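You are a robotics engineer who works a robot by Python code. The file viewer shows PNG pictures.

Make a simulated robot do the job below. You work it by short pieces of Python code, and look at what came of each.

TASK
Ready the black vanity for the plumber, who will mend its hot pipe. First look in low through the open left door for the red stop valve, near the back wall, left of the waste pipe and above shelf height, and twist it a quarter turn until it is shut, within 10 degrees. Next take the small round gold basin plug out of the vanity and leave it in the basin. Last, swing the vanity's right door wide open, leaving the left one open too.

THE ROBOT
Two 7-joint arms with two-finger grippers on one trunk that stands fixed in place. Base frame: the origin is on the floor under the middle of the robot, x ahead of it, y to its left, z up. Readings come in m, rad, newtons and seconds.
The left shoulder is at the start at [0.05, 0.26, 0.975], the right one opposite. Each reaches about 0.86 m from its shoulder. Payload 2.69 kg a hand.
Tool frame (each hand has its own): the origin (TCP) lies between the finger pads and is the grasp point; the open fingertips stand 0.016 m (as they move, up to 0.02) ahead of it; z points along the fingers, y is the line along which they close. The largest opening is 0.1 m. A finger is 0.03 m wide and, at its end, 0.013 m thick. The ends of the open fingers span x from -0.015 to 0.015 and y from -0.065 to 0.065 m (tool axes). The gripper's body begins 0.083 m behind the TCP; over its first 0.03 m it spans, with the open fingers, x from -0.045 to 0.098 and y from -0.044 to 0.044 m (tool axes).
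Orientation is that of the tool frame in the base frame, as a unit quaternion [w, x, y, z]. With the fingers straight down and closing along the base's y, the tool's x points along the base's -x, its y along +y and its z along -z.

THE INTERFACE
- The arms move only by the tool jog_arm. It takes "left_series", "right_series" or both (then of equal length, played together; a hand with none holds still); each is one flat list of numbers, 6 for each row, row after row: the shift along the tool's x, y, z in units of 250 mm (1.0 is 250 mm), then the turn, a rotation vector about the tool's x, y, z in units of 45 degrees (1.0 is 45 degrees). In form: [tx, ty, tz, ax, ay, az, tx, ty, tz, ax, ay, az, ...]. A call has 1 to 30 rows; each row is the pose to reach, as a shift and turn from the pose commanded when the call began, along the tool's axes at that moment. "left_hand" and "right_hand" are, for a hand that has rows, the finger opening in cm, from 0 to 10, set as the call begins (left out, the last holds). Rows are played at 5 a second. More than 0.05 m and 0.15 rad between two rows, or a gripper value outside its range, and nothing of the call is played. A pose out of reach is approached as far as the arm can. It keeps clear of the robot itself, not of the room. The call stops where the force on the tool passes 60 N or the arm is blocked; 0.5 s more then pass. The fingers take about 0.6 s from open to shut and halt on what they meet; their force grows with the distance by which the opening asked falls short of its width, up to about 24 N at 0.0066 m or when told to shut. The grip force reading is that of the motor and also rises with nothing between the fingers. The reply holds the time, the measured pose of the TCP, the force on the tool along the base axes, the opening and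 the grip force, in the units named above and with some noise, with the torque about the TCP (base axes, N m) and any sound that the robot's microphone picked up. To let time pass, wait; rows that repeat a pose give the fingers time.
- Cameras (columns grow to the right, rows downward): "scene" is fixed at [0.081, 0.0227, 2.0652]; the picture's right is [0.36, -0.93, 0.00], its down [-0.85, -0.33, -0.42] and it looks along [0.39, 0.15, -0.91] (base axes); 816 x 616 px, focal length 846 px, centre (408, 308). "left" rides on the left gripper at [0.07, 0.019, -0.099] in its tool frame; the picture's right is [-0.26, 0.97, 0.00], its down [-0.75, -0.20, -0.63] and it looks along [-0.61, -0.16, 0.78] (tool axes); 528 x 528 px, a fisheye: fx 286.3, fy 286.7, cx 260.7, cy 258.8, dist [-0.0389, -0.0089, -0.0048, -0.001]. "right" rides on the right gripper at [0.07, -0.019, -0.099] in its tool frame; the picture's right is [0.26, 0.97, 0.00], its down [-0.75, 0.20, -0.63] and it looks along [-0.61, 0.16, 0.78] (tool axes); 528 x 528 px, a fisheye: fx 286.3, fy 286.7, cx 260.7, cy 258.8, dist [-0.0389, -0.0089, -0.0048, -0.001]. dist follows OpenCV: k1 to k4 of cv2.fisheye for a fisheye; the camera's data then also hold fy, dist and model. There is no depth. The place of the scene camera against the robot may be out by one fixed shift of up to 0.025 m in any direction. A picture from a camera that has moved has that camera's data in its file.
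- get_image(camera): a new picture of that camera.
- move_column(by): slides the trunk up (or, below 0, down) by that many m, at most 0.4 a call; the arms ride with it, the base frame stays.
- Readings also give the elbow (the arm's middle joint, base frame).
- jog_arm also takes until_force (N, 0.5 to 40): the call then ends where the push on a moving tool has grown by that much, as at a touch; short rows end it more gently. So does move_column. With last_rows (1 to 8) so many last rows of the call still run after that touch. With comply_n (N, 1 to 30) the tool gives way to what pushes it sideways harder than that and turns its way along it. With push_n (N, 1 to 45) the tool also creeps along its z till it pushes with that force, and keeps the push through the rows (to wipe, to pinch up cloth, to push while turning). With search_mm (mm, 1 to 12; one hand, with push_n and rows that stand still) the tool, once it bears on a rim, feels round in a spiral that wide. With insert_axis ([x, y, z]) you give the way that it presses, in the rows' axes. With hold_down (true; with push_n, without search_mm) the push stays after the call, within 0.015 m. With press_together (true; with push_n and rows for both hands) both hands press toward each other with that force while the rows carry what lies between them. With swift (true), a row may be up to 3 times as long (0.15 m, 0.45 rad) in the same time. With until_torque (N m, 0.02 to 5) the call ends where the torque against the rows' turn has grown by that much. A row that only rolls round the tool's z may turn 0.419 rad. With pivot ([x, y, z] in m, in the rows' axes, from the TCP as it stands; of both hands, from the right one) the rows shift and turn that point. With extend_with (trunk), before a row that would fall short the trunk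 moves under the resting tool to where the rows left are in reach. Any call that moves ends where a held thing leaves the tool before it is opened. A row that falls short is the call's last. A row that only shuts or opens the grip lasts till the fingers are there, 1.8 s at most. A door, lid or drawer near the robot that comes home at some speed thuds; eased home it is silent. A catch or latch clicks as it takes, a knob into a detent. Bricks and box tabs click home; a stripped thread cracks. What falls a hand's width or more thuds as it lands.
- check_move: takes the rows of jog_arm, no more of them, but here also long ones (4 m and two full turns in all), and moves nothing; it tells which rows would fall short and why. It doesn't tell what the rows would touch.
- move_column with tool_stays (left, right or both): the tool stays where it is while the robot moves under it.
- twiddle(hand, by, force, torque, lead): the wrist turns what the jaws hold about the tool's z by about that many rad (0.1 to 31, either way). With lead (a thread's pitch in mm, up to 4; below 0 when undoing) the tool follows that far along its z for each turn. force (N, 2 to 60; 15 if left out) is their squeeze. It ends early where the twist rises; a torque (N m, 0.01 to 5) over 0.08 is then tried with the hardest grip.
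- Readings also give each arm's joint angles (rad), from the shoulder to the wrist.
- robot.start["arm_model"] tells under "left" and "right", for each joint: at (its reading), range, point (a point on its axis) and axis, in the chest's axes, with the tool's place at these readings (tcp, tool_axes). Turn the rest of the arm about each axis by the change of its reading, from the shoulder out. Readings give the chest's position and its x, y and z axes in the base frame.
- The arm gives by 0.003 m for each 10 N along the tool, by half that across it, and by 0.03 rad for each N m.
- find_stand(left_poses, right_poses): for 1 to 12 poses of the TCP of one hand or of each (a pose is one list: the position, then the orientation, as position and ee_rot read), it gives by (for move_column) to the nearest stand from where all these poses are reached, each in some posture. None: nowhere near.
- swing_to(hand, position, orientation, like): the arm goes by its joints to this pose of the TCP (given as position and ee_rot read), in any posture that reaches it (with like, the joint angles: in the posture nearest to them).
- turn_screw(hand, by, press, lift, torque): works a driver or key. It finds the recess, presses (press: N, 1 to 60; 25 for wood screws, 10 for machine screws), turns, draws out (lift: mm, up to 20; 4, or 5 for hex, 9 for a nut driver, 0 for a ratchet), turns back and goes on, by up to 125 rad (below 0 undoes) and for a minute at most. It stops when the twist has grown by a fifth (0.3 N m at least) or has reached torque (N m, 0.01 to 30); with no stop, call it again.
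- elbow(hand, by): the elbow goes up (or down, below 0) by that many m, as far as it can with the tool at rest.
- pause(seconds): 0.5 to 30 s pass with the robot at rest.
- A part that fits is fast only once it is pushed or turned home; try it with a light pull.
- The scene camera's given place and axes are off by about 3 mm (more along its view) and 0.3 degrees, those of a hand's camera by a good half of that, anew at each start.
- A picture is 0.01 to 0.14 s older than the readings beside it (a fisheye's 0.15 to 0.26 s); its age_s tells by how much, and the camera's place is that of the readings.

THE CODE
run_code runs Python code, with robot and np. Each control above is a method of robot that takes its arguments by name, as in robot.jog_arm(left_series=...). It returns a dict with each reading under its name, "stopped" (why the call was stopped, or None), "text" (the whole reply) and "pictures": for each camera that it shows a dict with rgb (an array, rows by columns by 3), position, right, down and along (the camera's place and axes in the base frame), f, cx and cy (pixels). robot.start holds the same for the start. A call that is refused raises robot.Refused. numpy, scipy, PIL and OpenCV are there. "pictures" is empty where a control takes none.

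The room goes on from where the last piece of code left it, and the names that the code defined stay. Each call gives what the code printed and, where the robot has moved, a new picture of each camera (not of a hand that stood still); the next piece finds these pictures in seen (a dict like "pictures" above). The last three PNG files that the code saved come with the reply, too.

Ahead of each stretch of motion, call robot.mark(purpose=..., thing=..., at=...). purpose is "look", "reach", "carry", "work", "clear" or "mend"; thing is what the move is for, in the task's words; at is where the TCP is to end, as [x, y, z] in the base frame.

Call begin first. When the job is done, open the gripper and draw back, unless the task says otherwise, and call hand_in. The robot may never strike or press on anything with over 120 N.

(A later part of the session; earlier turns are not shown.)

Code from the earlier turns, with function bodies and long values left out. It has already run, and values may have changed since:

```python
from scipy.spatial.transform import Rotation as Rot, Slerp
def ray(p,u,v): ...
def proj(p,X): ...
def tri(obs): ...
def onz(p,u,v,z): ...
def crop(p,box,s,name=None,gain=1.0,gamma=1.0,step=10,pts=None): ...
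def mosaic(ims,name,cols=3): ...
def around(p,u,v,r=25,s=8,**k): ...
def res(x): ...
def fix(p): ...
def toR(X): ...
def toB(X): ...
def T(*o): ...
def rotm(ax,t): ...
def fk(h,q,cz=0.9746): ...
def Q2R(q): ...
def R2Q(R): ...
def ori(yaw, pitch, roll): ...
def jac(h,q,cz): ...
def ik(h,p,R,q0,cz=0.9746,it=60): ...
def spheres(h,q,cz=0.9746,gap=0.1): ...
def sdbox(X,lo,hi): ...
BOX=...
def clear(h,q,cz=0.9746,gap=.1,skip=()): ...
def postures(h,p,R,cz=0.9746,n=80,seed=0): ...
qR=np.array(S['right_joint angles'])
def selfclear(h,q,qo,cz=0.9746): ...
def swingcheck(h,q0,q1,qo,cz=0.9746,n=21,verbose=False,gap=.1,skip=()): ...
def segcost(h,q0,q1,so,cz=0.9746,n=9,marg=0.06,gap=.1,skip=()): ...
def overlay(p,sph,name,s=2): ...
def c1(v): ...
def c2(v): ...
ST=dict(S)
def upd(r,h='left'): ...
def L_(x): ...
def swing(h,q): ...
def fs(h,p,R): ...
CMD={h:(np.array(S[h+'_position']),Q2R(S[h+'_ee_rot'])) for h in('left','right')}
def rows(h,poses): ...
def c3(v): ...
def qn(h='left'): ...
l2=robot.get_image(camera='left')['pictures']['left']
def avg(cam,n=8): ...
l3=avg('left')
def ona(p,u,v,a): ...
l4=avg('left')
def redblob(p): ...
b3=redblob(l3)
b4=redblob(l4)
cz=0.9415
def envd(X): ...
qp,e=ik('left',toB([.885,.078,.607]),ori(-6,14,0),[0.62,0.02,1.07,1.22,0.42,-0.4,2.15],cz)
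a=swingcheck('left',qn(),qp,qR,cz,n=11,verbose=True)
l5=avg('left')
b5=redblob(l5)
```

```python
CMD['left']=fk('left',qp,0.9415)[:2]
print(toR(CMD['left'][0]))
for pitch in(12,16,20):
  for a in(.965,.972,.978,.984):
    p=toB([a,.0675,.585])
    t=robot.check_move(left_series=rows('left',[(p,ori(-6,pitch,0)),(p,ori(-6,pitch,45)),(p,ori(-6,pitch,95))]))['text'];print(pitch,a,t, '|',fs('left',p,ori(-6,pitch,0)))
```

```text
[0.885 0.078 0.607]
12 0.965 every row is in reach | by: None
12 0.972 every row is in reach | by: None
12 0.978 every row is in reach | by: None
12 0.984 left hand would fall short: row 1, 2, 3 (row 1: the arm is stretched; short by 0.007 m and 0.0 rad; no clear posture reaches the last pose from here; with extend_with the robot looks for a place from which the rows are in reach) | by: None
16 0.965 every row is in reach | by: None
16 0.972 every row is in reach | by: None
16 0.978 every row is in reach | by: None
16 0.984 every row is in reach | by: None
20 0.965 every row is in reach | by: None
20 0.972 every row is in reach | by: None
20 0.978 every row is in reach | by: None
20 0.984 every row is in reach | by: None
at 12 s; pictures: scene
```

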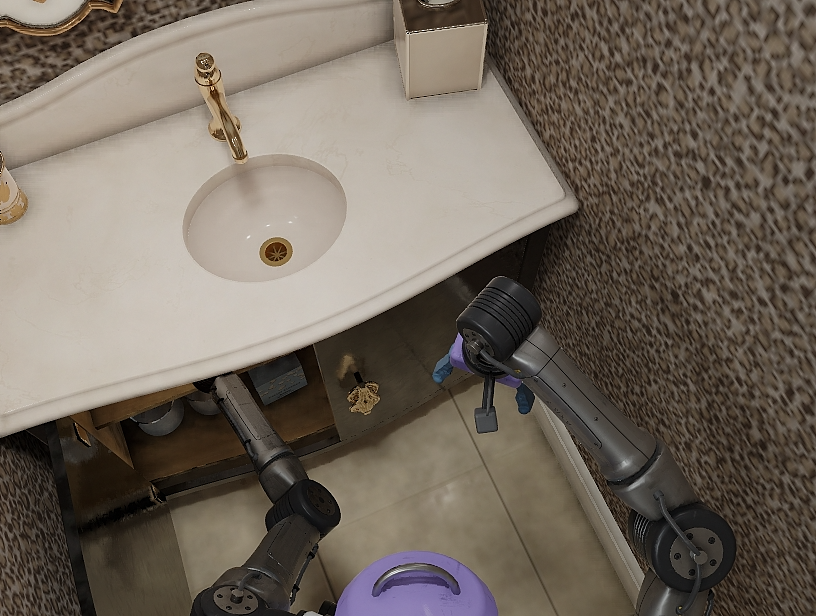

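```python
def interp(a,b,n,ease=False):
    (p0,R0),(p1,R1)=a,b;rv=Rot.from_matrix(R0.T@R1).as_rotvec();out=[]
    for t in np.linspace(0,1,n+1)[1:]:
        if ease:t=1-(1-t)**1.7
        out.append((p0+(p1-p0)*t,R0@Rot.from_rotvec(rv*t).as_matrix()))
    return out
def sim(h,poses,gap=.1,skip=(),every=1):
    q=qn(h);cz=ST['chest position'][2];worst=(9,);last=CMD[h]
    for i,po in enumerate(poses):
        for p,R in interp(last,po,3):q,e=ik(h,p,R,q,cz)
        last=po;c=clear(h,q,cz,gap,skip);worst=min(worst,c)
        if every and (i%every==0 or i==len(poses)-1):print(i,toR(po[0]),np.round(q,2),round(e,4),'elb',toR(fk(h,q,cz)[2][3]).round(3),c,selfclear(h,q,qR,cz))
    return worst,q
def jog(h,poses,hand=None,**k):
    kw={h+'_series':rows(h,poses)}
    if hand is not None:kw[h+'_hand']=hand
    r=robot.jog_arm(**kw,**k);upd(r,h)
    m=(np.array(ST[h+'_position']),Q2R(ST[h+'_ee_rot']))
    CMD[h]=poses[-1] if (not r['stopped'] and np.linalg.norm(m[0]-poses[-1][0])<.006 and not any(x in k for x in('comply_n','push_n'))) else m
    return r
pg=(toB([.980,.0675,.585]),ori(-6,16,0))
path=interp(CMD['left'],pg,10,True)
w,_=sim('left',path,.05);print(w);assert w[0]>.015
robot.mark(purpose='reach',thing='red stop valve',at=L_(pg[0]))
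r=jog('left',path,hand=4.2)
l6=avg('left');b6=redblob(l6);print(b6,T((l3,*b3[0]),(l4,*b4[0]),(l5,*b5[0]),(l6,*b6[0])))
crop(l6,(170,130,370,330),5,'a.png',2,.6,step=10)
```

```text
0 [0.9006 0.0763 0.6034] [ 0.66  0.05  1.09  1.13  0.43 -0.38  2.11] 0.0 elb [0.389 0.038 0.686] (0.044, 'basin', 'body') (0.336, 0.129)
1 [0.915  0.0747 0.6001] [ 0.68  0.09  1.08  1.04  0.45 -0.34  2.09] 0.0 elb [0.404 0.046 0.693] (0.044, 'basin', 'body') (0.336, 0.144)
2 [0.9282 0.0732 0.597 ] [ 0.71  0.14  1.06  0.95  0.47 -0.3   2.08] 0.0 elb [0.417 0.054 0.7  ] (0.046, 'basin', 'body') (0.336, 0.159)
3 [0.9401 0.0719 0.5942] [ 0.73  0.19  1.03  0.85  0.5  -0.26  2.07] 0.0 elb [0.43  0.063 0.708] (0.048, 'basin', 'body') (0.336, 0.174)
4 [0.9508 0.0707 0.5918] [ 0.75  0.24  1.    0.76  0.54 -0.22  2.06] 0.0 elb [0.442 0.073 0.716] (0.051, 'basin', 'body') (0.336, 0.188)
5 [0.96   0.0697 0.5896] [ 0.76  0.29  0.94  0.66  0.61 -0.17  2.04] 0.0 elb [0.453 0.084 0.724] (0.053, 'basin', 'body') (0.338, 0.201)
6 [0.9677 0.0689 0.5878] [ 0.78  0.35  0.85  0.57  0.7  -0.12  2.03] 0.0 elb [0.463 0.096 0.732] (0.056, 'basin', 'body') (0.339, 0.215)
7 [0.9738 0.0682 0.5864] [ 0.79  0.41  0.7   0.47  0.85 -0.06  2.03] 0.0 elb [0.473 0.109 0.741] (0.058, 'basin', 'body') (0.341, 0.229)
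8 [0.9781 0.0677 0.5854] [0.79 0.47 0.46 0.39 1.01 0.01 2.11] 0.0 elb [0.482 0.123 0.75 ] (0.06, 'basin', 'body') (0.344, 0.242)
9 [0.98   0.0675 0.585 ] [0.81 0.51 0.29 0.34 1.06 0.05 2.22] 0.0 elb [0.488 0.128 0.757] (0.06, 'basin', 'body') (0.344, 0.249)
(0.044, 'basin', 'body')
stopped None | t 14.8 room p [0.9792 0.0684 0.584 ] z [ 0.9566 -0.1026 -0.2728] x [ 0.2712 -0.03    0.9621] 
 q [0.808 0.531 0.183 0.325 1.012 0.066 2.37 ] elbow [0.4896 0.133  0.7601] cz 0.9429 F [0.8 0.5 0.4] T [-0.01 -0.02 -0.02] gap 0.042 0.1 (0.055, 'waste', 'finger')
{"left joints allow a turn about the tool's z of": [6.283, -1.047]}
(array([264.2976, 234.5295]), ((265.06103515625, 232.17257690429688), (85.59282684326172, 39.42179870605469), 64.04122924804688), np.float64(2594.8125)) (array([0.9888, 0.0664, 0.5822]), [0.0023, 0.0006, 0.0016, 0.0005])
at 15 s; pictures: scene, left, a.png
```

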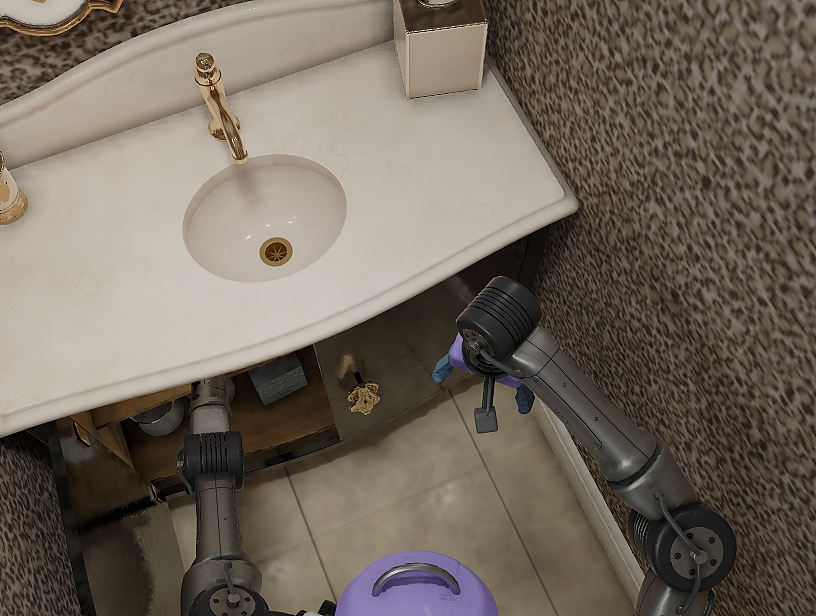

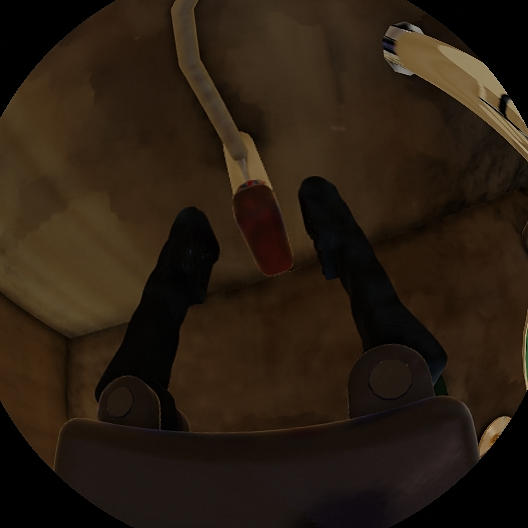

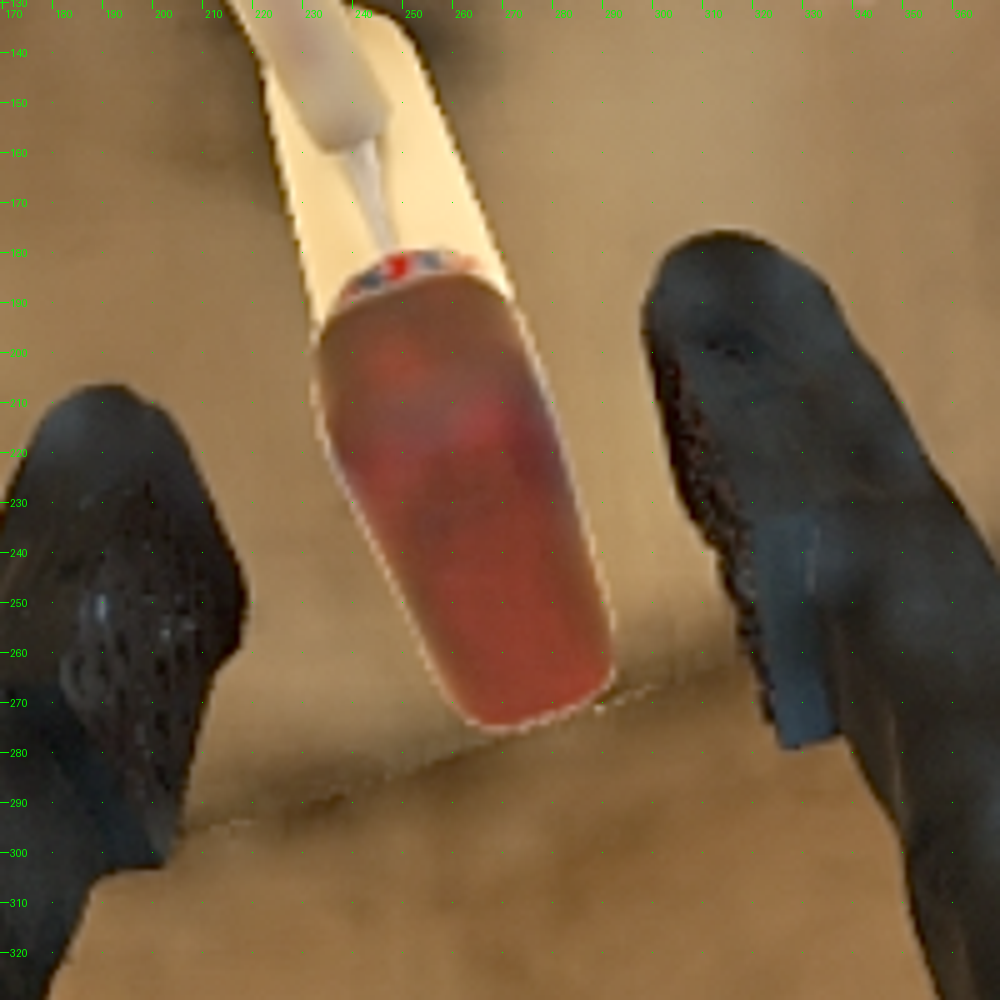

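```python
print('bottom front',T((l5,270.5,185.7),(l6,279,273.5)))
print('top front',T((l5,255,135),(l6,256,218)))
print('top rear',T((l5,253,129.5),(l6,251,186.5)))
print('hose root',T((l5,247,124),(l6,241,158)))
for a in(.98,.984,.988):print(ona(l6,236,225,a),ona(l6,279,212,a),ona(l6,260,268,a),ona(l6,292.5,259,a))
p,R=np.array(ST['left_position']),Q2R(ST['left_ee_rot'])
pts=[p+R@[x,y,z] for x in(-.015,0,.015) for y in(-.021,.021) for z in(0,.019)]
pts+=[toB([a,.0664+b,.581+z]) for a in(.984,.999) for b in(-.0085,.0085) for z in(-.022,.022)]
crop(l6,(170,130,370,330),5,'a.png',2,.6,step=10,pts=np.array(pts))
for pitch in (16,19,22):
  for czz in(.9415,.943):
    a=0.979;q=qn()
    while True:
        q2,e=ik('left',toB([a+.001,.0675,.585]),ori(-6,pitch,0),q,czz,300)
        if e>3e-4:break
        a+=.001;q=q2
    print(pitch,czz,round(a,3),q,clear('left',q,czz,.03))
print(toR(fk('left',qn(),ST['chest position'][2])[0]),ST['chest position'])
```

```text
bottom front (array([0.9796, 0.0647, 0.5622]), [0.0005, 0.0005])
top front (array([0.9688, 0.0644, 0.6141]), [0.0002, 0.0002])
top rear (array([0.9962, 0.0643, 0.6051]), [0.0002, 0.0002])
hose root (array([1.0451, 0.0673, 0.5887]), [0.0002, 0.0002])
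[0.98   0.0738 0.6026] [0.98   0.0568 0.6024] [0.98   0.0725 0.5709] [0.98   0.0569 0.5703]
[0.984  0.0746 0.5986] [0.984  0.0567 0.5983] [0.984  0.0733 0.5652] [0.984  0.0568 0.5646]
[0.988  0.0755 0.5945] [0.988  0.0566 0.5943] [0.988  0.0741 0.5595] [0.988  0.0568 0.5588]
16 0.9415 0.984 [ 0.9261  0.568  -0.2258  0.1291  0.9139  0.1529  2.8186] (0.03, 'counter', 'elbow')
16 0.943 0.983 [ 0.8993  0.5665 -0.1555  0.1692  0.9456  0.1399  2.7299] (0.035, 'counter', 'elbow')
19 0.9415 0.986 [ 0.939   0.566  -0.0891  0.1374  1.0098  0.0786  2.5813] (0.027, 'counter', 'elbow')
19 0.943 0.985 [0.9161 0.5573 0.0284 0.1712 1.0266 0.0648 2.4587] (0.031, 'counter', 'elbow')
22 0.9415 0.987 [ 0.9747  0.5088  0.8112  0.1568  0.6864 -0.0272  1.9872] (0.025, 'counter', 'elbow')
22 0.943 0.986 [ 0.9678  0.4909  0.912   0.1873  0.5911 -0.0434  1.9852] (0.028, 'rail', 'fore')
[0.9799 0.0683 0.586 ] [-0.0018, 0.0003, 0.9429]
at 15 s; pictures: a.png
```

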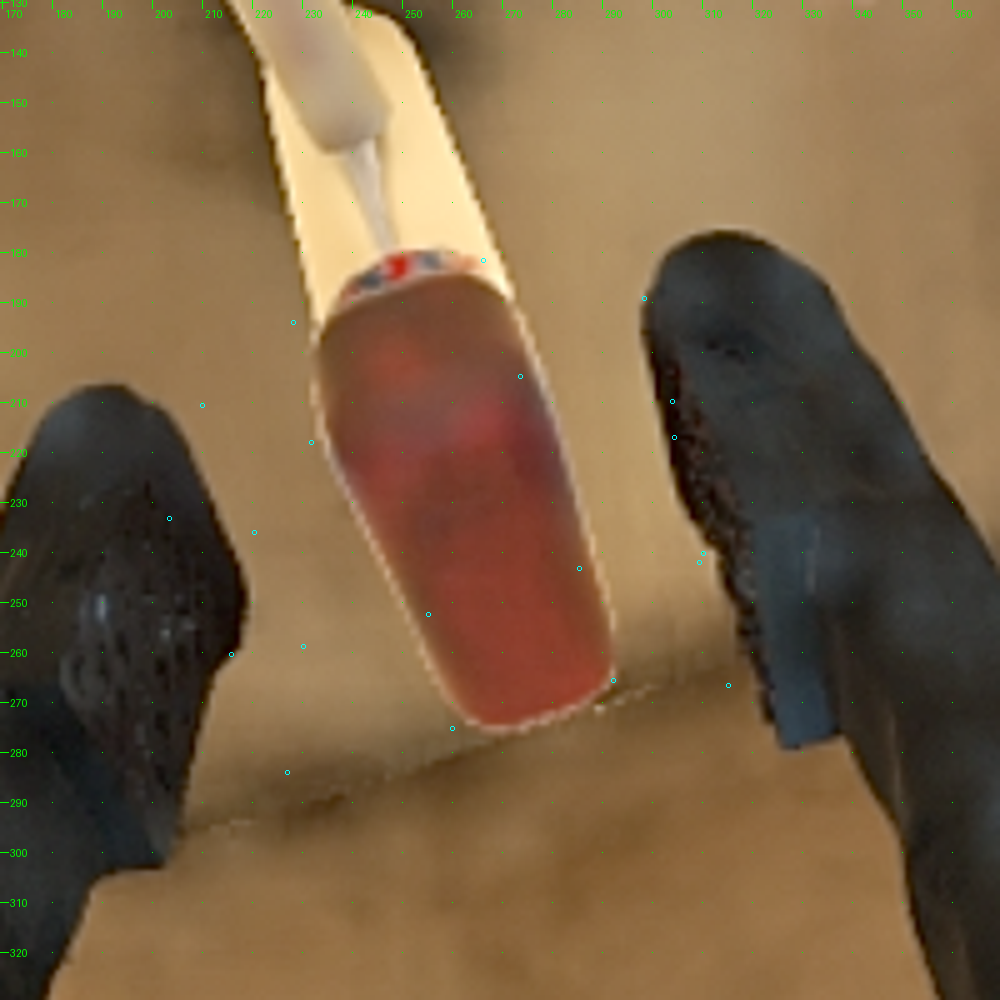

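```python
pg=(toB([.9815,.0652,.586]),ori(-6,16,0))
r=jog('left',[pg,pg,pg,pg],hand=0)
assert .010<ST['left_finger_gap']<.024
robot.mark(purpose='work',thing='red stop valve',at=L_(pg[0]))
path=[(pg[0],ori(-6,16,a)) for a in np.arange(6,85,6)]
r=jog('left',path,until_torque=0.6);print(r['text'])
l7=avg('left',4)
crop(l7,(100,60,428,388),3,'a.png',2,.6,step=20)
```

```text
stopped None | t 15.7 room p [0.9823 0.066  0.5857] z [ 0.9566 -0.1026 -0.2728] x [ 0.2712 -0.03    0.9621] 
 q [0.841 0.548 0.058 0.271 1.004 0.096 2.487] elbow [0.4984 0.13   0.7674] cz 0.9429 F [-1.   1.4  1.4] T [ 0.03 -0.04  0.01] gap 0.0184 24.5 (0.048, 'counter', 'elbow')
{'left_mean force': [-2.54, 0.13, 0.59], 'right_mean force': [-0.21, -0.1, -0.13], "left joints allow a turn about the tool's z of": [6.283, -0.873]}
stopped None | t 19.0 room p [0.9823 0.0622 0.5833] z [ 0.9549 -0.1014 -0.279 ] x [-0.075  -0.9918  0.1039] 
 q [0.869 0.513 0.293 0.241 0.522 0.084 1.258] elbow [0.4942 0.1186 0.7704] cz 0.9424 F [10.6 -5.1 -0.2] T [-0.18 -0.03  0.06] gap 0.0194 23.7 (0.018, 'trap', 'body')
{"left joints allow a turn about the tool's z of": [5.411, -2.269]}
time_s: 19.0
left_position: [0.676, 0.7154, 0.5833]
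left_ee_rot: [-0.522, 0.734, -0.318, 0.297]
left_wrist_force: [11.2, 3.5, -0.2]
left_wrist_torque: [-0.11, -0.14, 0.06]
left_finger_gap: 0.0194
left_grip_force: 23.7
left_joint angles: [0.869, 0.513, 0.293, 0.241, 0.522, 0.084, 1.258]
left_elbow: [0.2805, 0.4238, 0.7704]
right_position: [0.4416, 0.0645, 1.0463]
right_ee_rot: [-0.001, -0.001, 1.0, 0.0]
right_wrist_force: [1.0, 0.9, -0.5]
right_wrist_torque: [-0.01, 0.0, 0.0]
right_finger_gap: 0.1002
right_grip_force: 0.2
right_joint angles: [2.098, -0.126, -1.3, 0.958, -1.22, 2.011, -1.906]
right_elbow: [0.3321, -0.2021, 1.1062]
left joints allow a turn about the tool's z of: [5.411, -2.269]
trunk travel left (down, up): [0.0, 0.323]
chest position: [0.0007, 0.0008, 0.9424]
chest axes: [[1.0, 0.0, -0.0012], [0.0, 1.0, -0.0009], [0.0012, 0.0009, 1.0]]
at 19 s; pictures: scene, left, a.png
```

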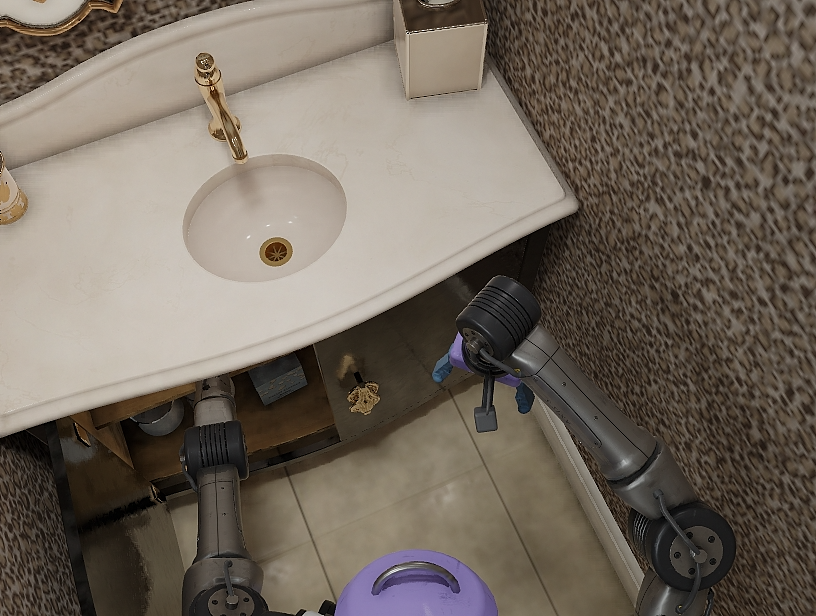

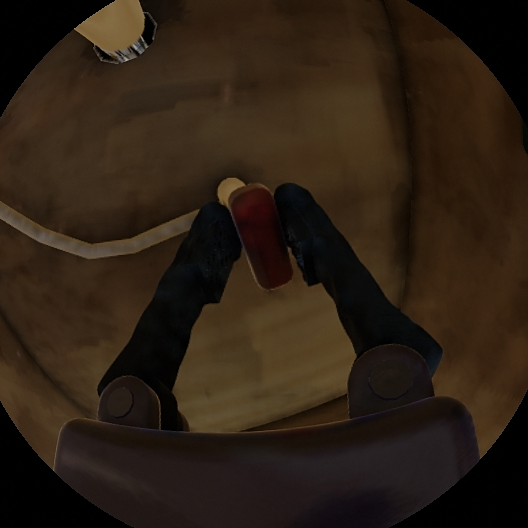

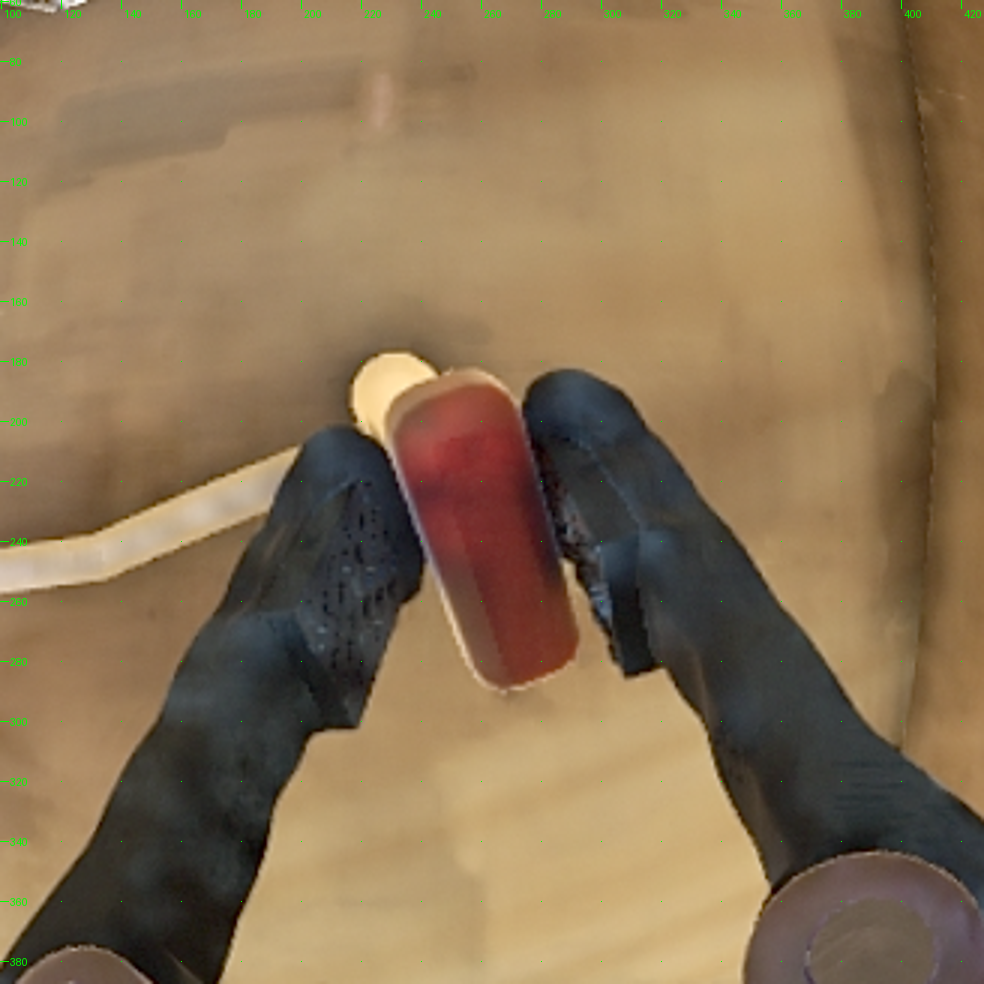

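```python
A,B=ona(l7,275,205,.983),ona(l7,292.5,270,.983);print('angle from vertical',np.degrees(np.arctan2(-(A-B)[1],(A-B)[2])),A,B)
path=[(pg[0],ori(-6,16,a)) for a in (86.5,89,91,93,95,97)]
r=jog('left',path,until_torque=0.15)
l8=avg('left',4)
crop(l8,(100,60,428,388),3,'a.png',2,.6,step=20)
```

```text
angle from vertical 84.7190163002131 [0.983  0.0459 0.5744] [0.983  0.0801 0.5712]
stopped stopped in row 4 (left hand): the torque grew by the amount asked; the commanded pose is now the measured one | t 20.2 room p [0.9822 0.0622 0.5831] z [ 0.9557 -0.1019 -0.2762] x [-0.1038 -0.9946  0.0079] 
 q [0.852 0.506 0.332 0.271 0.482 0.073 1.166] elbow [0.4928 0.1208 0.7663] cz 0.9425 F [20.  -2.3 -5.7] T [-0.06 -0.22  0.09] gap 0.0194 24.2 (0.021, 'trap', 'body')
{"left joints allow a turn about the tool's z of": [5.411, -2.443], 'stopped in row 4 (left hand)': 'the torque grew by the amount asked; the commanded pose is now the measured one'}
at 20 s; pictures: scene, left, a.png
```

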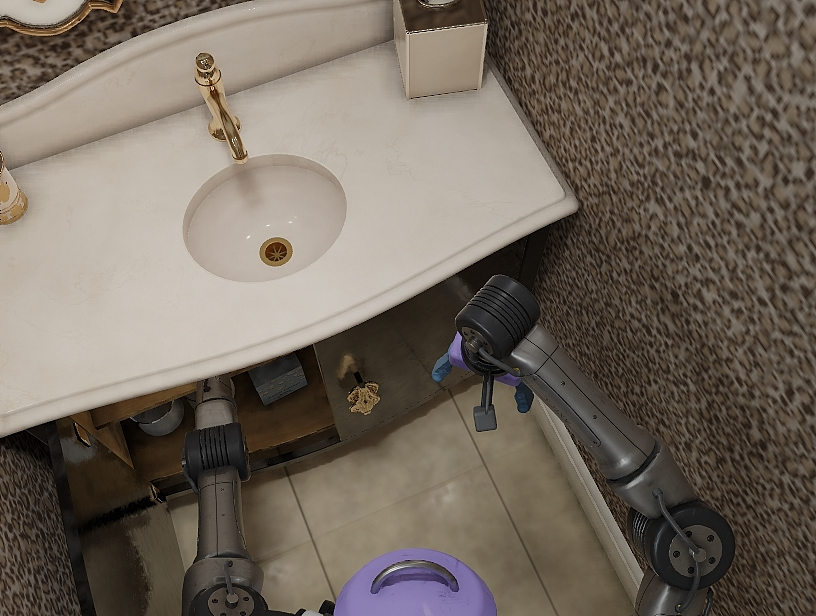

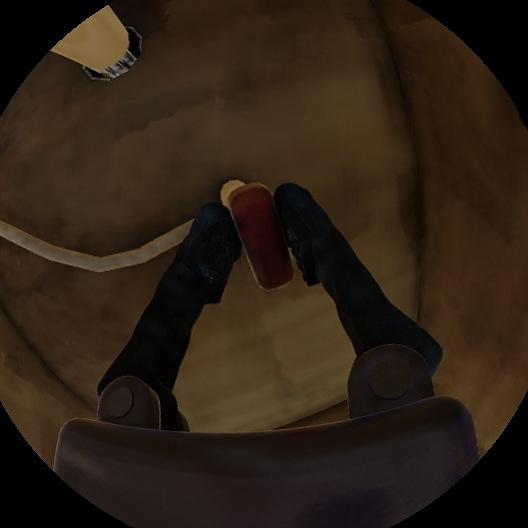

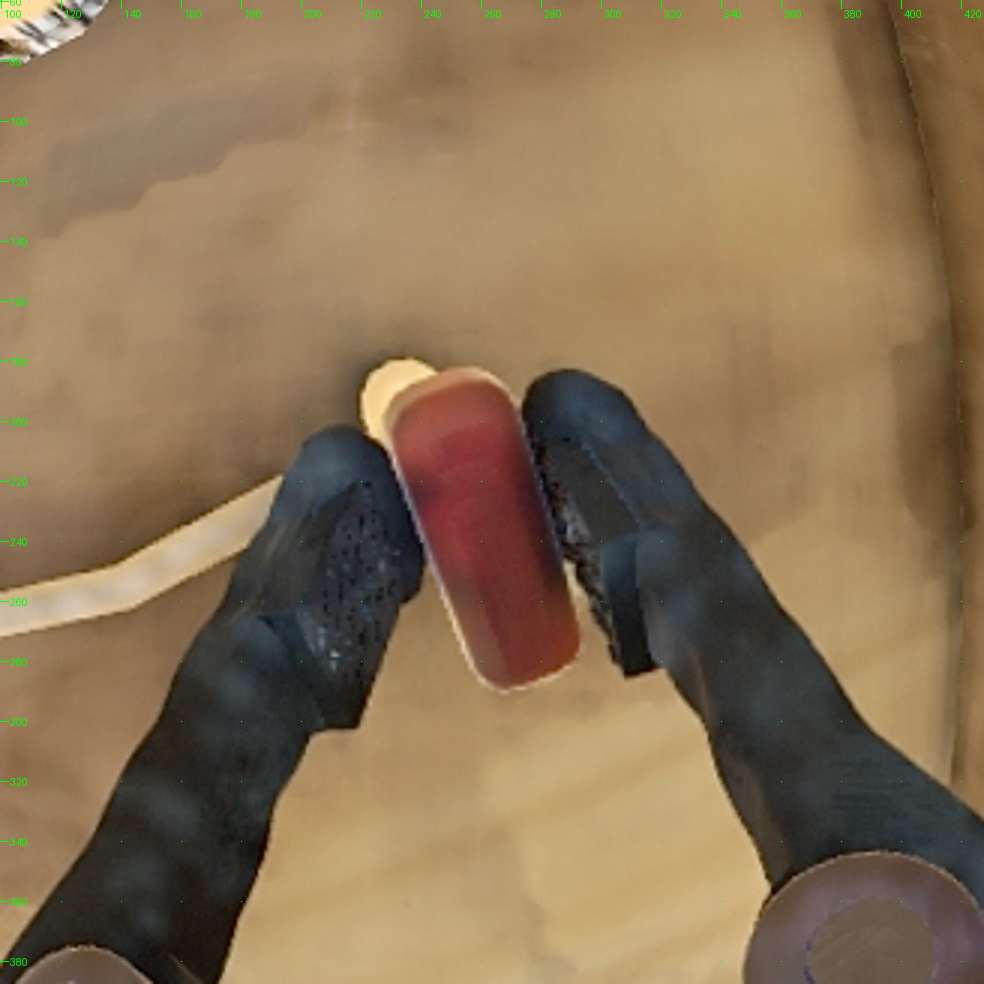

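```python
A,B=ona(l8,275,205,.983),ona(l8,292.5,270,.983);print('angle from vertical',np.degrees(np.arctan2(-(A-B)[1],(A-B)[2])))
c0=CMD['left']
w1=(toB([.945,.069,.591]),ori(-6,16,89));w2=(toB([.80,.075,.575]),ori(-12,17,0))
path=[c0]*3+interp(c0,w1,3)+interp(w1,w2,12)
w,_=sim('left',path,.06,every=2);print(w);assert w[0]>.012
robot.mark(purpose='clear',thing='red stop valve',at=L_(w2[0]))
r=jog('left',path,hand=6.5)
l9=avg('left');b9=redblob(l9);print(b9)
crop(l9,(180,0,528,380),3,'a.png',1.8,.65,step=20)
```

```text
angle from vertical 90.55757670679851
0 [0.9822 0.0622 0.5831] [0.93 0.54 0.13 0.12 0.46 0.15 1.35] 0.0003 elb [0.504 0.119 0.789] (0.021, 'trap', 'body') (0.334, 0.261)
2 [0.9822 0.0622 0.5831] [0.93 0.54 0.13 0.12 0.47 0.15 1.35] 0.0003 elb [0.504 0.119 0.789] (0.021, 'trap', 'body') (0.334, 0.261)
4 [0.9574 0.0667 0.5884] [ 0.7   0.33  0.75  0.67  0.34 -0.14  0.96] 0.0 elb [0.449 0.1   0.717] (0.025, 'trap', 'body') (0.345, 0.203)
6 [0.9329 0.0695 0.5897] [ 0.64  0.22  0.87  0.89  0.32 -0.25  1.01] 0.0 elb [0.421 0.082 0.695] (0.026, 'trap', 'body') (0.346, 0.17)
8 [0.9088 0.0705 0.587 ] [ 0.63  0.12  0.99  1.04  0.36 -0.35  1.12] 0.0 elb [0.398 0.06  0.685] (0.029, 'trap', 'body') (0.344, 0.142)
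10 [0.8846 0.0715 0.5843] [ 0.63  0.03  1.09  1.17  0.4  -0.44  1.23] 0.0 elb [0.378 0.038 0.681] (0.036, 'trap', 'body') (0.34, 0.118)
12 [0.8604 0.0725 0.5817] [ 0.64 -0.06  1.2   1.28  0.44 -0.53  1.35] 0.0 elb [0.361 0.017 0.681] (0.051, 'trap', 'body') (0.335, 0.099)
14 [0.8363 0.0735 0.579 ] [ 0.66 -0.14  1.29  1.38  0.49 -0.61  1.48] 0.0 elb [ 0.347 -0.003  0.685] (0.07, 'basin', 'body') (0.328, 0.084)
16 [0.8121 0.0745 0.5763] [ 0.68 -0.2   1.39  1.46  0.53 -0.69  1.62] 0.0 elb [ 0.334 -0.021  0.691] (0.072, 'trap', 'finger') (0.321, 0.074)
17 [0.8   0.075 0.575] [ 0.7  -0.23  1.44  1.51  0.55 -0.73  1.69] 0.0 elb [ 0.329 -0.03   0.694] (0.072, 'trap', 'finger') (0.317, 0.071)
(0.021, 'trap', 'body')
stopped None | t 25.1 room p [0.7986 0.0757 0.5783] z [ 0.9373 -0.1986 -0.2864] x [ 0.2815 -0.0532  0.9581] 
 q [ 0.791 -0.248  1.559  1.517  0.543 -0.784  1.585] elbow [ 0.3404 -0.0456  0.7141] cz 0.9413 F [-0.3 -0.2 -0.1] T [-0.04 -0.02 -0.04] gap 0.0648 0.0 (0.051, 'trap', 'finger')
{"left joints allow a turn about the tool's z of": [0.0, -2.269]}
(array([214.239 ,  91.9746]), ((214.14463806152344, 91.97805786132812), (16.286663055419922, 50.27371597290039), 67.72000122070312), np.float64(774.1875))
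at 25 s; pictures: scene, left, a.png
```

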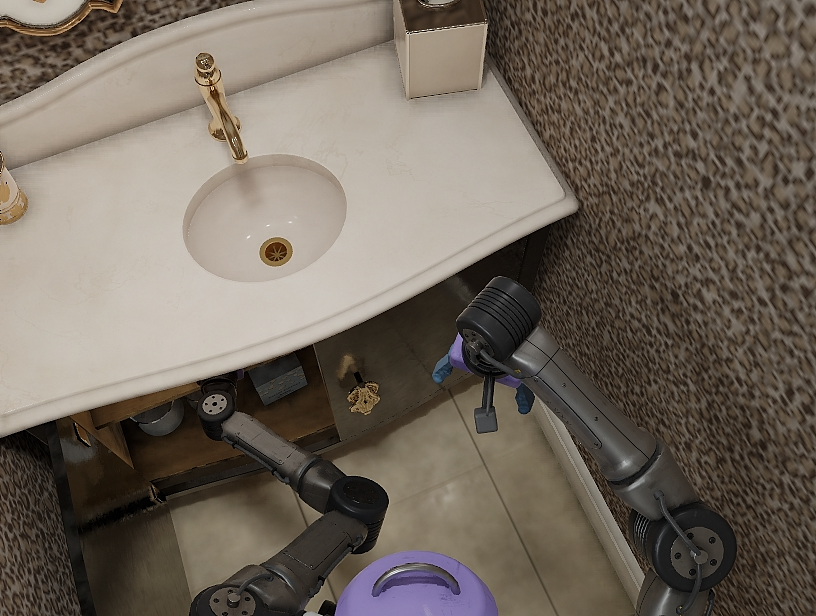

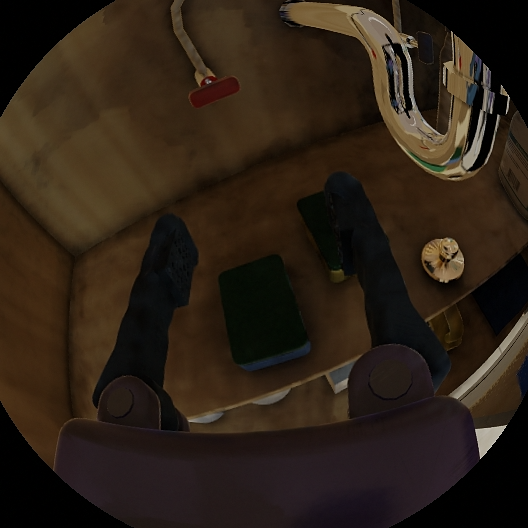

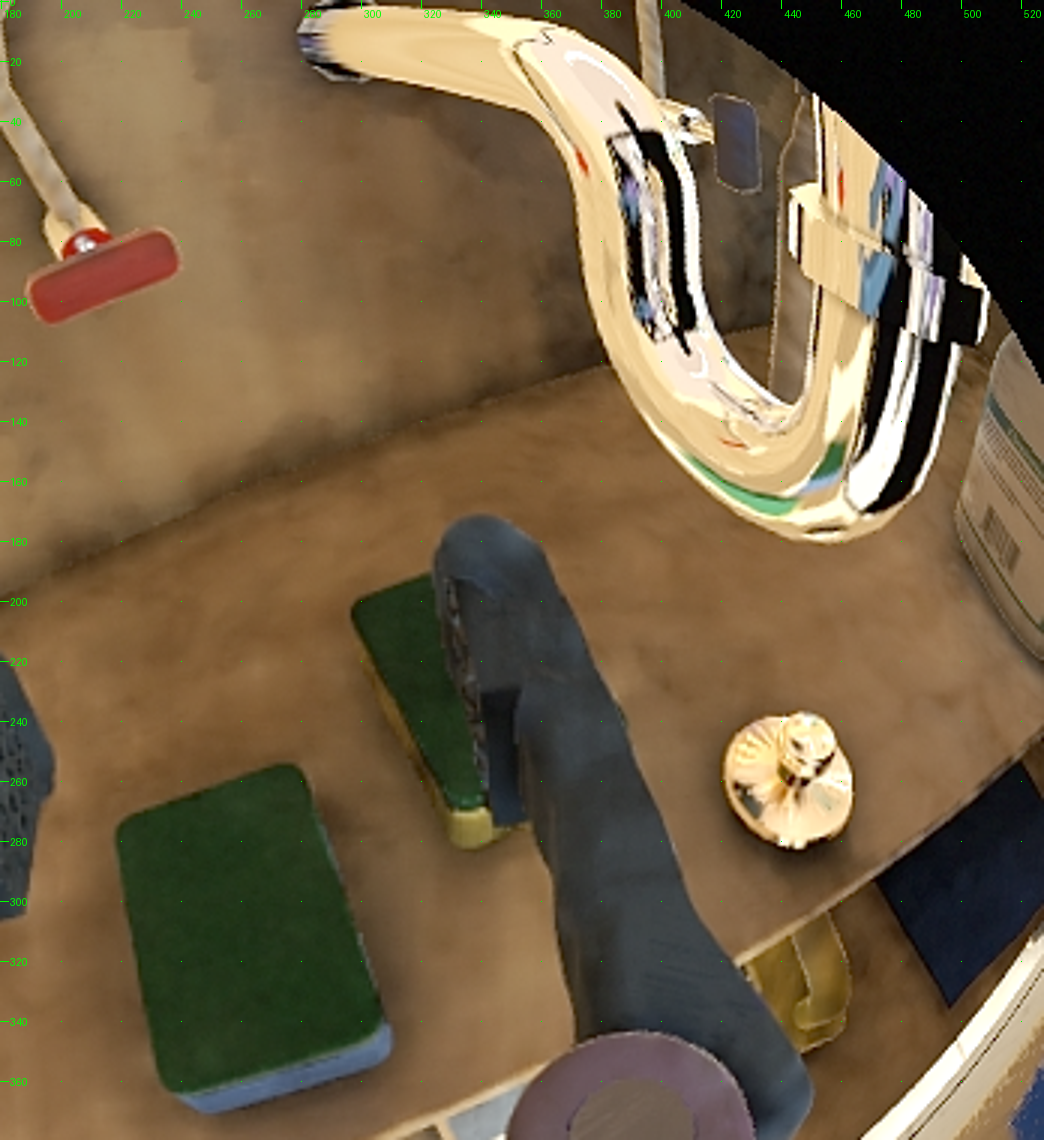

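```python
t=np.radians(67.72-90);d=np.array([np.cos(t),np.sin(t)])*22
A,B=ona(l9,*(b9[0]+d),.982),ona(l9,*(b9[0]-d),.982);print('valve',np.degrees(np.arctan2(-(A-B)[1],(A-B)[2])),A,B)
print('plug disc',T((l5,476,365),(l9,442.5,260)),'knob',T((l5,484,358.5),(l9,449,248)))
print('bsponge top corners',T((l5,249,366),(l9,219,274)),T((l5,316,354),(l9,278,254)))
print('ysponge',T((l5,341,290),(l9,297,201)))
print('shelf edge',[toR(onz(l9,*uv,.42)) for uv in((424,320),(520,251),(330,368))],toR(onz(l5,500,388,.42)))
print('shelf back',toR(onz(l9,300,150,.42)),toR(onz(l5,280,229,.42)))
print('bottle',toR(onz(l9,500,175,.42)),toR(onz(l9,527,218,.42)))
def onb(p,u,v,b):
    o,d=ray(p,u,v);o=toR(o);d=toR(d);return o+d*(b-o[1])/d[1]
print('trap centre line',np.array([onb(l9,*uv,-.07) for uv in((472,60),(474,90),(473,125),(463,152),(445,160),(420,148),(400,120),(392,80),(385,45),(365,25))]))
mosaic([crop(l9,(410,225,480,295),10,None,1,1),crop(l5,(441,330,511,400),10,None,1,.8)],'a.png',2)
```

```text
valve 88.54372059194495 [0.982  0.0431 0.5855] [0.982  0.0833 0.5845]
plug disc (array([ 0.8136, -0.0857,  0.4369]), [0.0012, 0.0012]) knob (array([ 0.8141, -0.0871,  0.4557]), [0.0019, 0.0019])
bsponge top corners (array([0.8836, 0.125 , 0.4559]), [0.0016, 0.0016]) (array([0.8788, 0.0651, 0.4575]), [0.001, 0.001])
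ysponge (array([0.932 , 0.0258, 0.4594]), [0.0014, 0.0014])
shelf edge [array([ 0.7731, -0.0423,  0.42  ]), array([ 0.7771, -0.2173,  0.42  ]), array([0.7705, 0.0577, 0.42  ])] [ 0.7734 -0.1163  0.42  ]
shelf back [ 1.0699 -0.0286  0.42  ] [1.0666 0.0672 0.42  ]
bottle [ 0.8907 -0.3015  0.42  ] [ 0.8079 -0.2804  0.42  ]
trap centre line [[ 0.8215 -0.07    0.6371]
 [ 0.819  -0.07    0.6172]
 [ 0.8162 -0.07    0.5934]
 [ 0.8199 -0.07    0.5691]
 [ 0.8346 -0.07    0.5508]
 [ 0.8632 -0.07    0.5416]
 [ 0.8913 -0.07    0.5524]
 [ 0.9021 -0.07    0.5864]
 [ 0.9082 -0.07    0.6172]
 [ 0.9329 -0.07    0.6311]]
at 25 s; pictures: a.png
```

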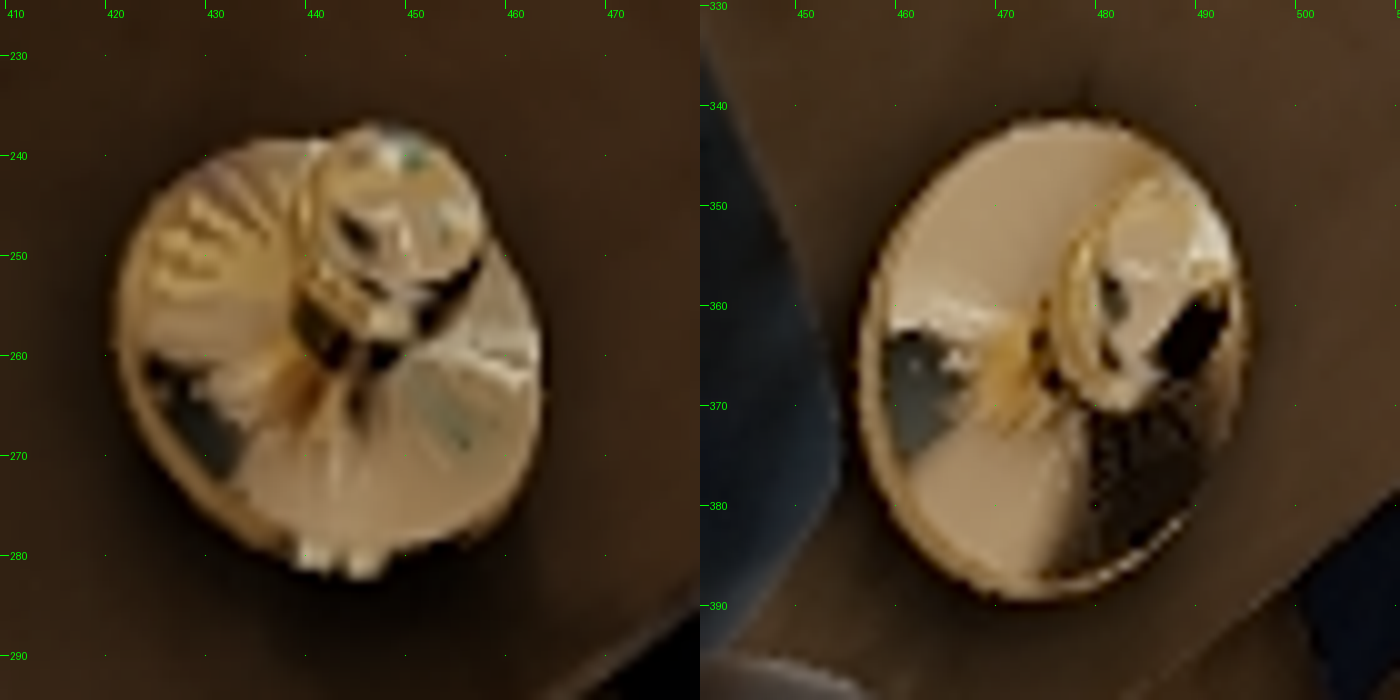

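```python
BOX.pop('trap');BOX['shelf']=([.768,-.5,.405],[1.1,.37,.424]);BOX['bsponge']=([.785,.058,.42],[.89,.135,.459]);BOX['ysponge']=([.84,-.04,.42],[.945,.032,.459]);BOX['bottle']=([.79,-.36,.42],[.9,-.27,.7])
TR=np.array([[.817,-.07,z] for z in np.arange(.74,.58,-.01)]+[[.86-.043*np.cos(t),-.07,.584-.043*np.sin(t)] for t in np.linspace(0,np.pi,14)]+[[.903,-.07,z] for z in np.arange(.59,.64,.01)])
envd0=envd
def envd(X):
    D=envd0(X);D['trap']=np.linalg.norm(toR(X)[:,None]-TR[None],axis=2).min(1)-.021;return D
cz=ST['chest position'][2]
Rg=ori(-33,30,0);pgr=toB([.812,-.085,.462]);ppre=pgr-Rg[:,2]*.07
for nm,pp in(('grasp',pgr),('pre',ppre)):
  for q in postures('left',pp,Rg,cz,n=120):
    if np.abs(q-qn()).max()<1.7: print(nm,np.round(q,2),toR(fk('left',q,cz)[2][3]),clear('left',q,cz,.065,skip=('shelf',)),swingcheck('left',qn(),q,qR,cz,gap=.065))
```

```text
grasp [ 0.38  0.32  0.13  0.89  0.62 -0.31  2.72] [0.3849 0.1404 0.6588] (0.002, 'ysponge', 'finger') (-0.033, 0.088, np.float64(0.13), 0)
grasp [ 0.42  0.18  0.42  0.89  0.64 -0.4   2.38] [0.3691 0.1029 0.6542] (0.002, 'ysponge', 'finger') (-0.027, 0.088, np.float64(0.094), 0)
grasp [ 0.55  0.01  0.87  0.89  0.55 -0.52  1.97] [0.3611 0.0442 0.6672] (0.002, 'ysponge', 'finger') (-0.024, 0.088, np.float64(0.05), 0)
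grasp [ 0.73 -0.08  1.3   0.89  0.41 -0.62  1.63] [ 0.3719 -0.0026  0.698 ] (0.002, 'ysponge', 'finger') (-0.003, 0.088, np.float64(0.019), 0)
grasp [ 1.09 -0.03  2.13  0.89  0.09 -0.71  1.04] [ 0.429  -0.0351  0.7786] (0.002, 'ysponge', 'finger') (-0.007, 0.088, np.float64(0.052), np.float64(0.005))
grasp [ 1.23  0.11  2.57  0.89 -0.11 -0.71  0.71] [ 0.4683 -0.0152  0.8177] (0.002, 'ysponge', 'finger') (-0.03, 0.088, np.float64(0.101), np.float64(0.031))
pre [ 0.15  0.23  0.3   1.33  0.46 -0.52  2.81] [0.3185 0.17   0.6279] (0.034, 'rdoor', 'body') (-0.012, 0.081, np.float64(0.073), 0)
pre [ 0.41 -0.15  0.9   1.33  0.45 -0.74  2.08] [0.2949 0.0349 0.6445] (0.034, 'rdoor', 'body') (0.019, 0.036, np.float64(0.023), 0)
pre [ 0.66 -0.27  1.32  1.33  0.35 -0.85  1.72] [ 0.314  -0.0323  0.6887] (0.034, 'rdoor', 'body') (0.032, 0.058, np.float64(0.009), 0)
pre [ 0.98 -0.27  1.82  1.33  0.2  -0.94  1.32] [ 0.3606 -0.0761  0.7571] (0.034, 'rdoor', 'body') (0.034, 0.088, np.float64(0.011), 0)
pre [ 1.15 -0.2   2.09  1.33  0.1  -0.97  1.1 ] [ 0.3948 -0.0811  0.7986] (0.034, 'rdoor', 'body') (0.034, 0.088, np.float64(0.025), 0)
pre [ 1.33 -0.06  2.41  1.33 -0.04 -0.97  0.82] [ 0.4405 -0.0654  0.8468] (0.034, 'rdoor', 'body') (0.021, 0.088, np.float64(0.053), np.float64(0.005))
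at 25 s; pictures: none, as the robot has not moved
```

```python
Rg=ori(-33,30,0);ppre=pgr-Rg[:,2]*.055
def bez(P,R0,R1,n,ease=False):
    P=np.array(P);rv=Rot.from_matrix(R0.T@R1).as_rotvec();out=[]
    for t in np.linspace(0,1,n+1)[1:]:
        if ease:t=1-(1-t)**1.5
        Q=P.copy()
        while len(Q)>1:Q=Q[:-1]*(1-t)+Q[1:]*t
        out.append((Q[0],R0@Rot.from_rotvec(rv*t).as_matrix()))
    return out
path=bez([CMD['left'][0],toB([.735,-.01,.53]),ppre],CMD['left'][1],Rg,10)
w,_=sim('left',path,.05);print(w);assert w[0]>.018
robot.mark(purpose='reach',thing='gold basin plug',at=L_(pgr))
r=jog('left',path,hand=4.0)
l10=avg('left')
crop(l10,(170,100,370,300),5,'a.png',1.3,.7,step=10)
```

```text
0 [0.788  0.0584 0.566 ] [ 0.78 -0.28  1.55  1.52  0.52 -0.8   1.58] 0.0 elb [ 0.331 -0.051  0.712] (0.068, 'trap', 'finger') (0.295, 0.081)
1 [0.7781 0.0424 0.5572] [ 0.77 -0.31  1.55  1.53  0.51 -0.81  1.57] 0.0 elb [ 0.323 -0.055  0.712] (0.06, 'trap', 'finger') (0.296, 0.075)
2 [0.7702 0.0272 0.5484] [ 0.76 -0.33  1.54  1.53  0.49 -0.82  1.57] 0.0 elb [ 0.317 -0.058  0.711] (0.055, 'trap', 'finger') (0.296, 0.071)
3 [0.7643 0.0128 0.5397] [ 0.76 -0.34  1.53  1.52  0.47 -0.83  1.56] 0.0 elb [ 0.313 -0.06   0.711] (0.052, 'trap', 'finger') (0.296, 0.068)
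4 [ 0.7605 -0.001   0.5311] [ 0.76 -0.34  1.53  1.49  0.45 -0.84  1.56] 0.0 elb [ 0.311 -0.061  0.711] (0.052, 'trap', 'finger') (0.296, 0.067)
5 [ 0.7587 -0.0141  0.5226] [ 0.76 -0.34  1.52  1.46  0.42 -0.84  1.56] 0.0 elb [ 0.312 -0.061  0.711] (0.054, 'rdoor', 'body') (0.296, 0.067)
6 [ 0.759  -0.0264  0.5142] [ 0.76 -0.33  1.51  1.43  0.4  -0.85  1.56] 0.0 elb [ 0.314 -0.059  0.711] (0.046, 'rdoor', 'body') (0.296, 0.069)
7 [ 0.7613 -0.038   0.5059] [ 0.76 -0.31  1.51  1.38  0.37 -0.85  1.56] 0.0 elb [ 0.32  -0.056  0.711] (0.039, 'rdoor', 'body') (0.296, 0.072)
8 [ 0.7657 -0.0489  0.4976] [ 0.77 -0.29  1.5   1.32  0.34 -0.85  1.56] 0.0 elb [ 0.328 -0.052  0.711] (0.036, 'rdoor', 'body') (0.296, 0.078)
9 [ 0.7721 -0.0591  0.4895] [ 0.78 -0.25  1.49  1.25  0.31 -0.84  1.57] 0.0 elb [ 0.338 -0.047  0.711] (0.035, 'rdoor', 'body') (0.297, 0.085)
(0.035, 'rdoor', 'body')
stopped None | t 27.5 room p [ 0.7722 -0.0589  0.492 ] z [ 0.7295 -0.4705 -0.4964] x [ 0.4162 -0.2706  0.8681] 
 q [ 0.841 -0.257  1.59   1.25   0.278 -0.86   1.487] elbow [ 0.3466 -0.0589  0.725 ] cz 0.9424 F [-0.6  1.   0.2] T [ 0.04 -0.02 -0.03] gap 0.0401 0.1 (0.032, 'ysponge', 'finger')
{"left joints allow a turn about the tool's z of": [0.175, -2.269]}
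at 27 s; pictures: scene, left, a.png
```

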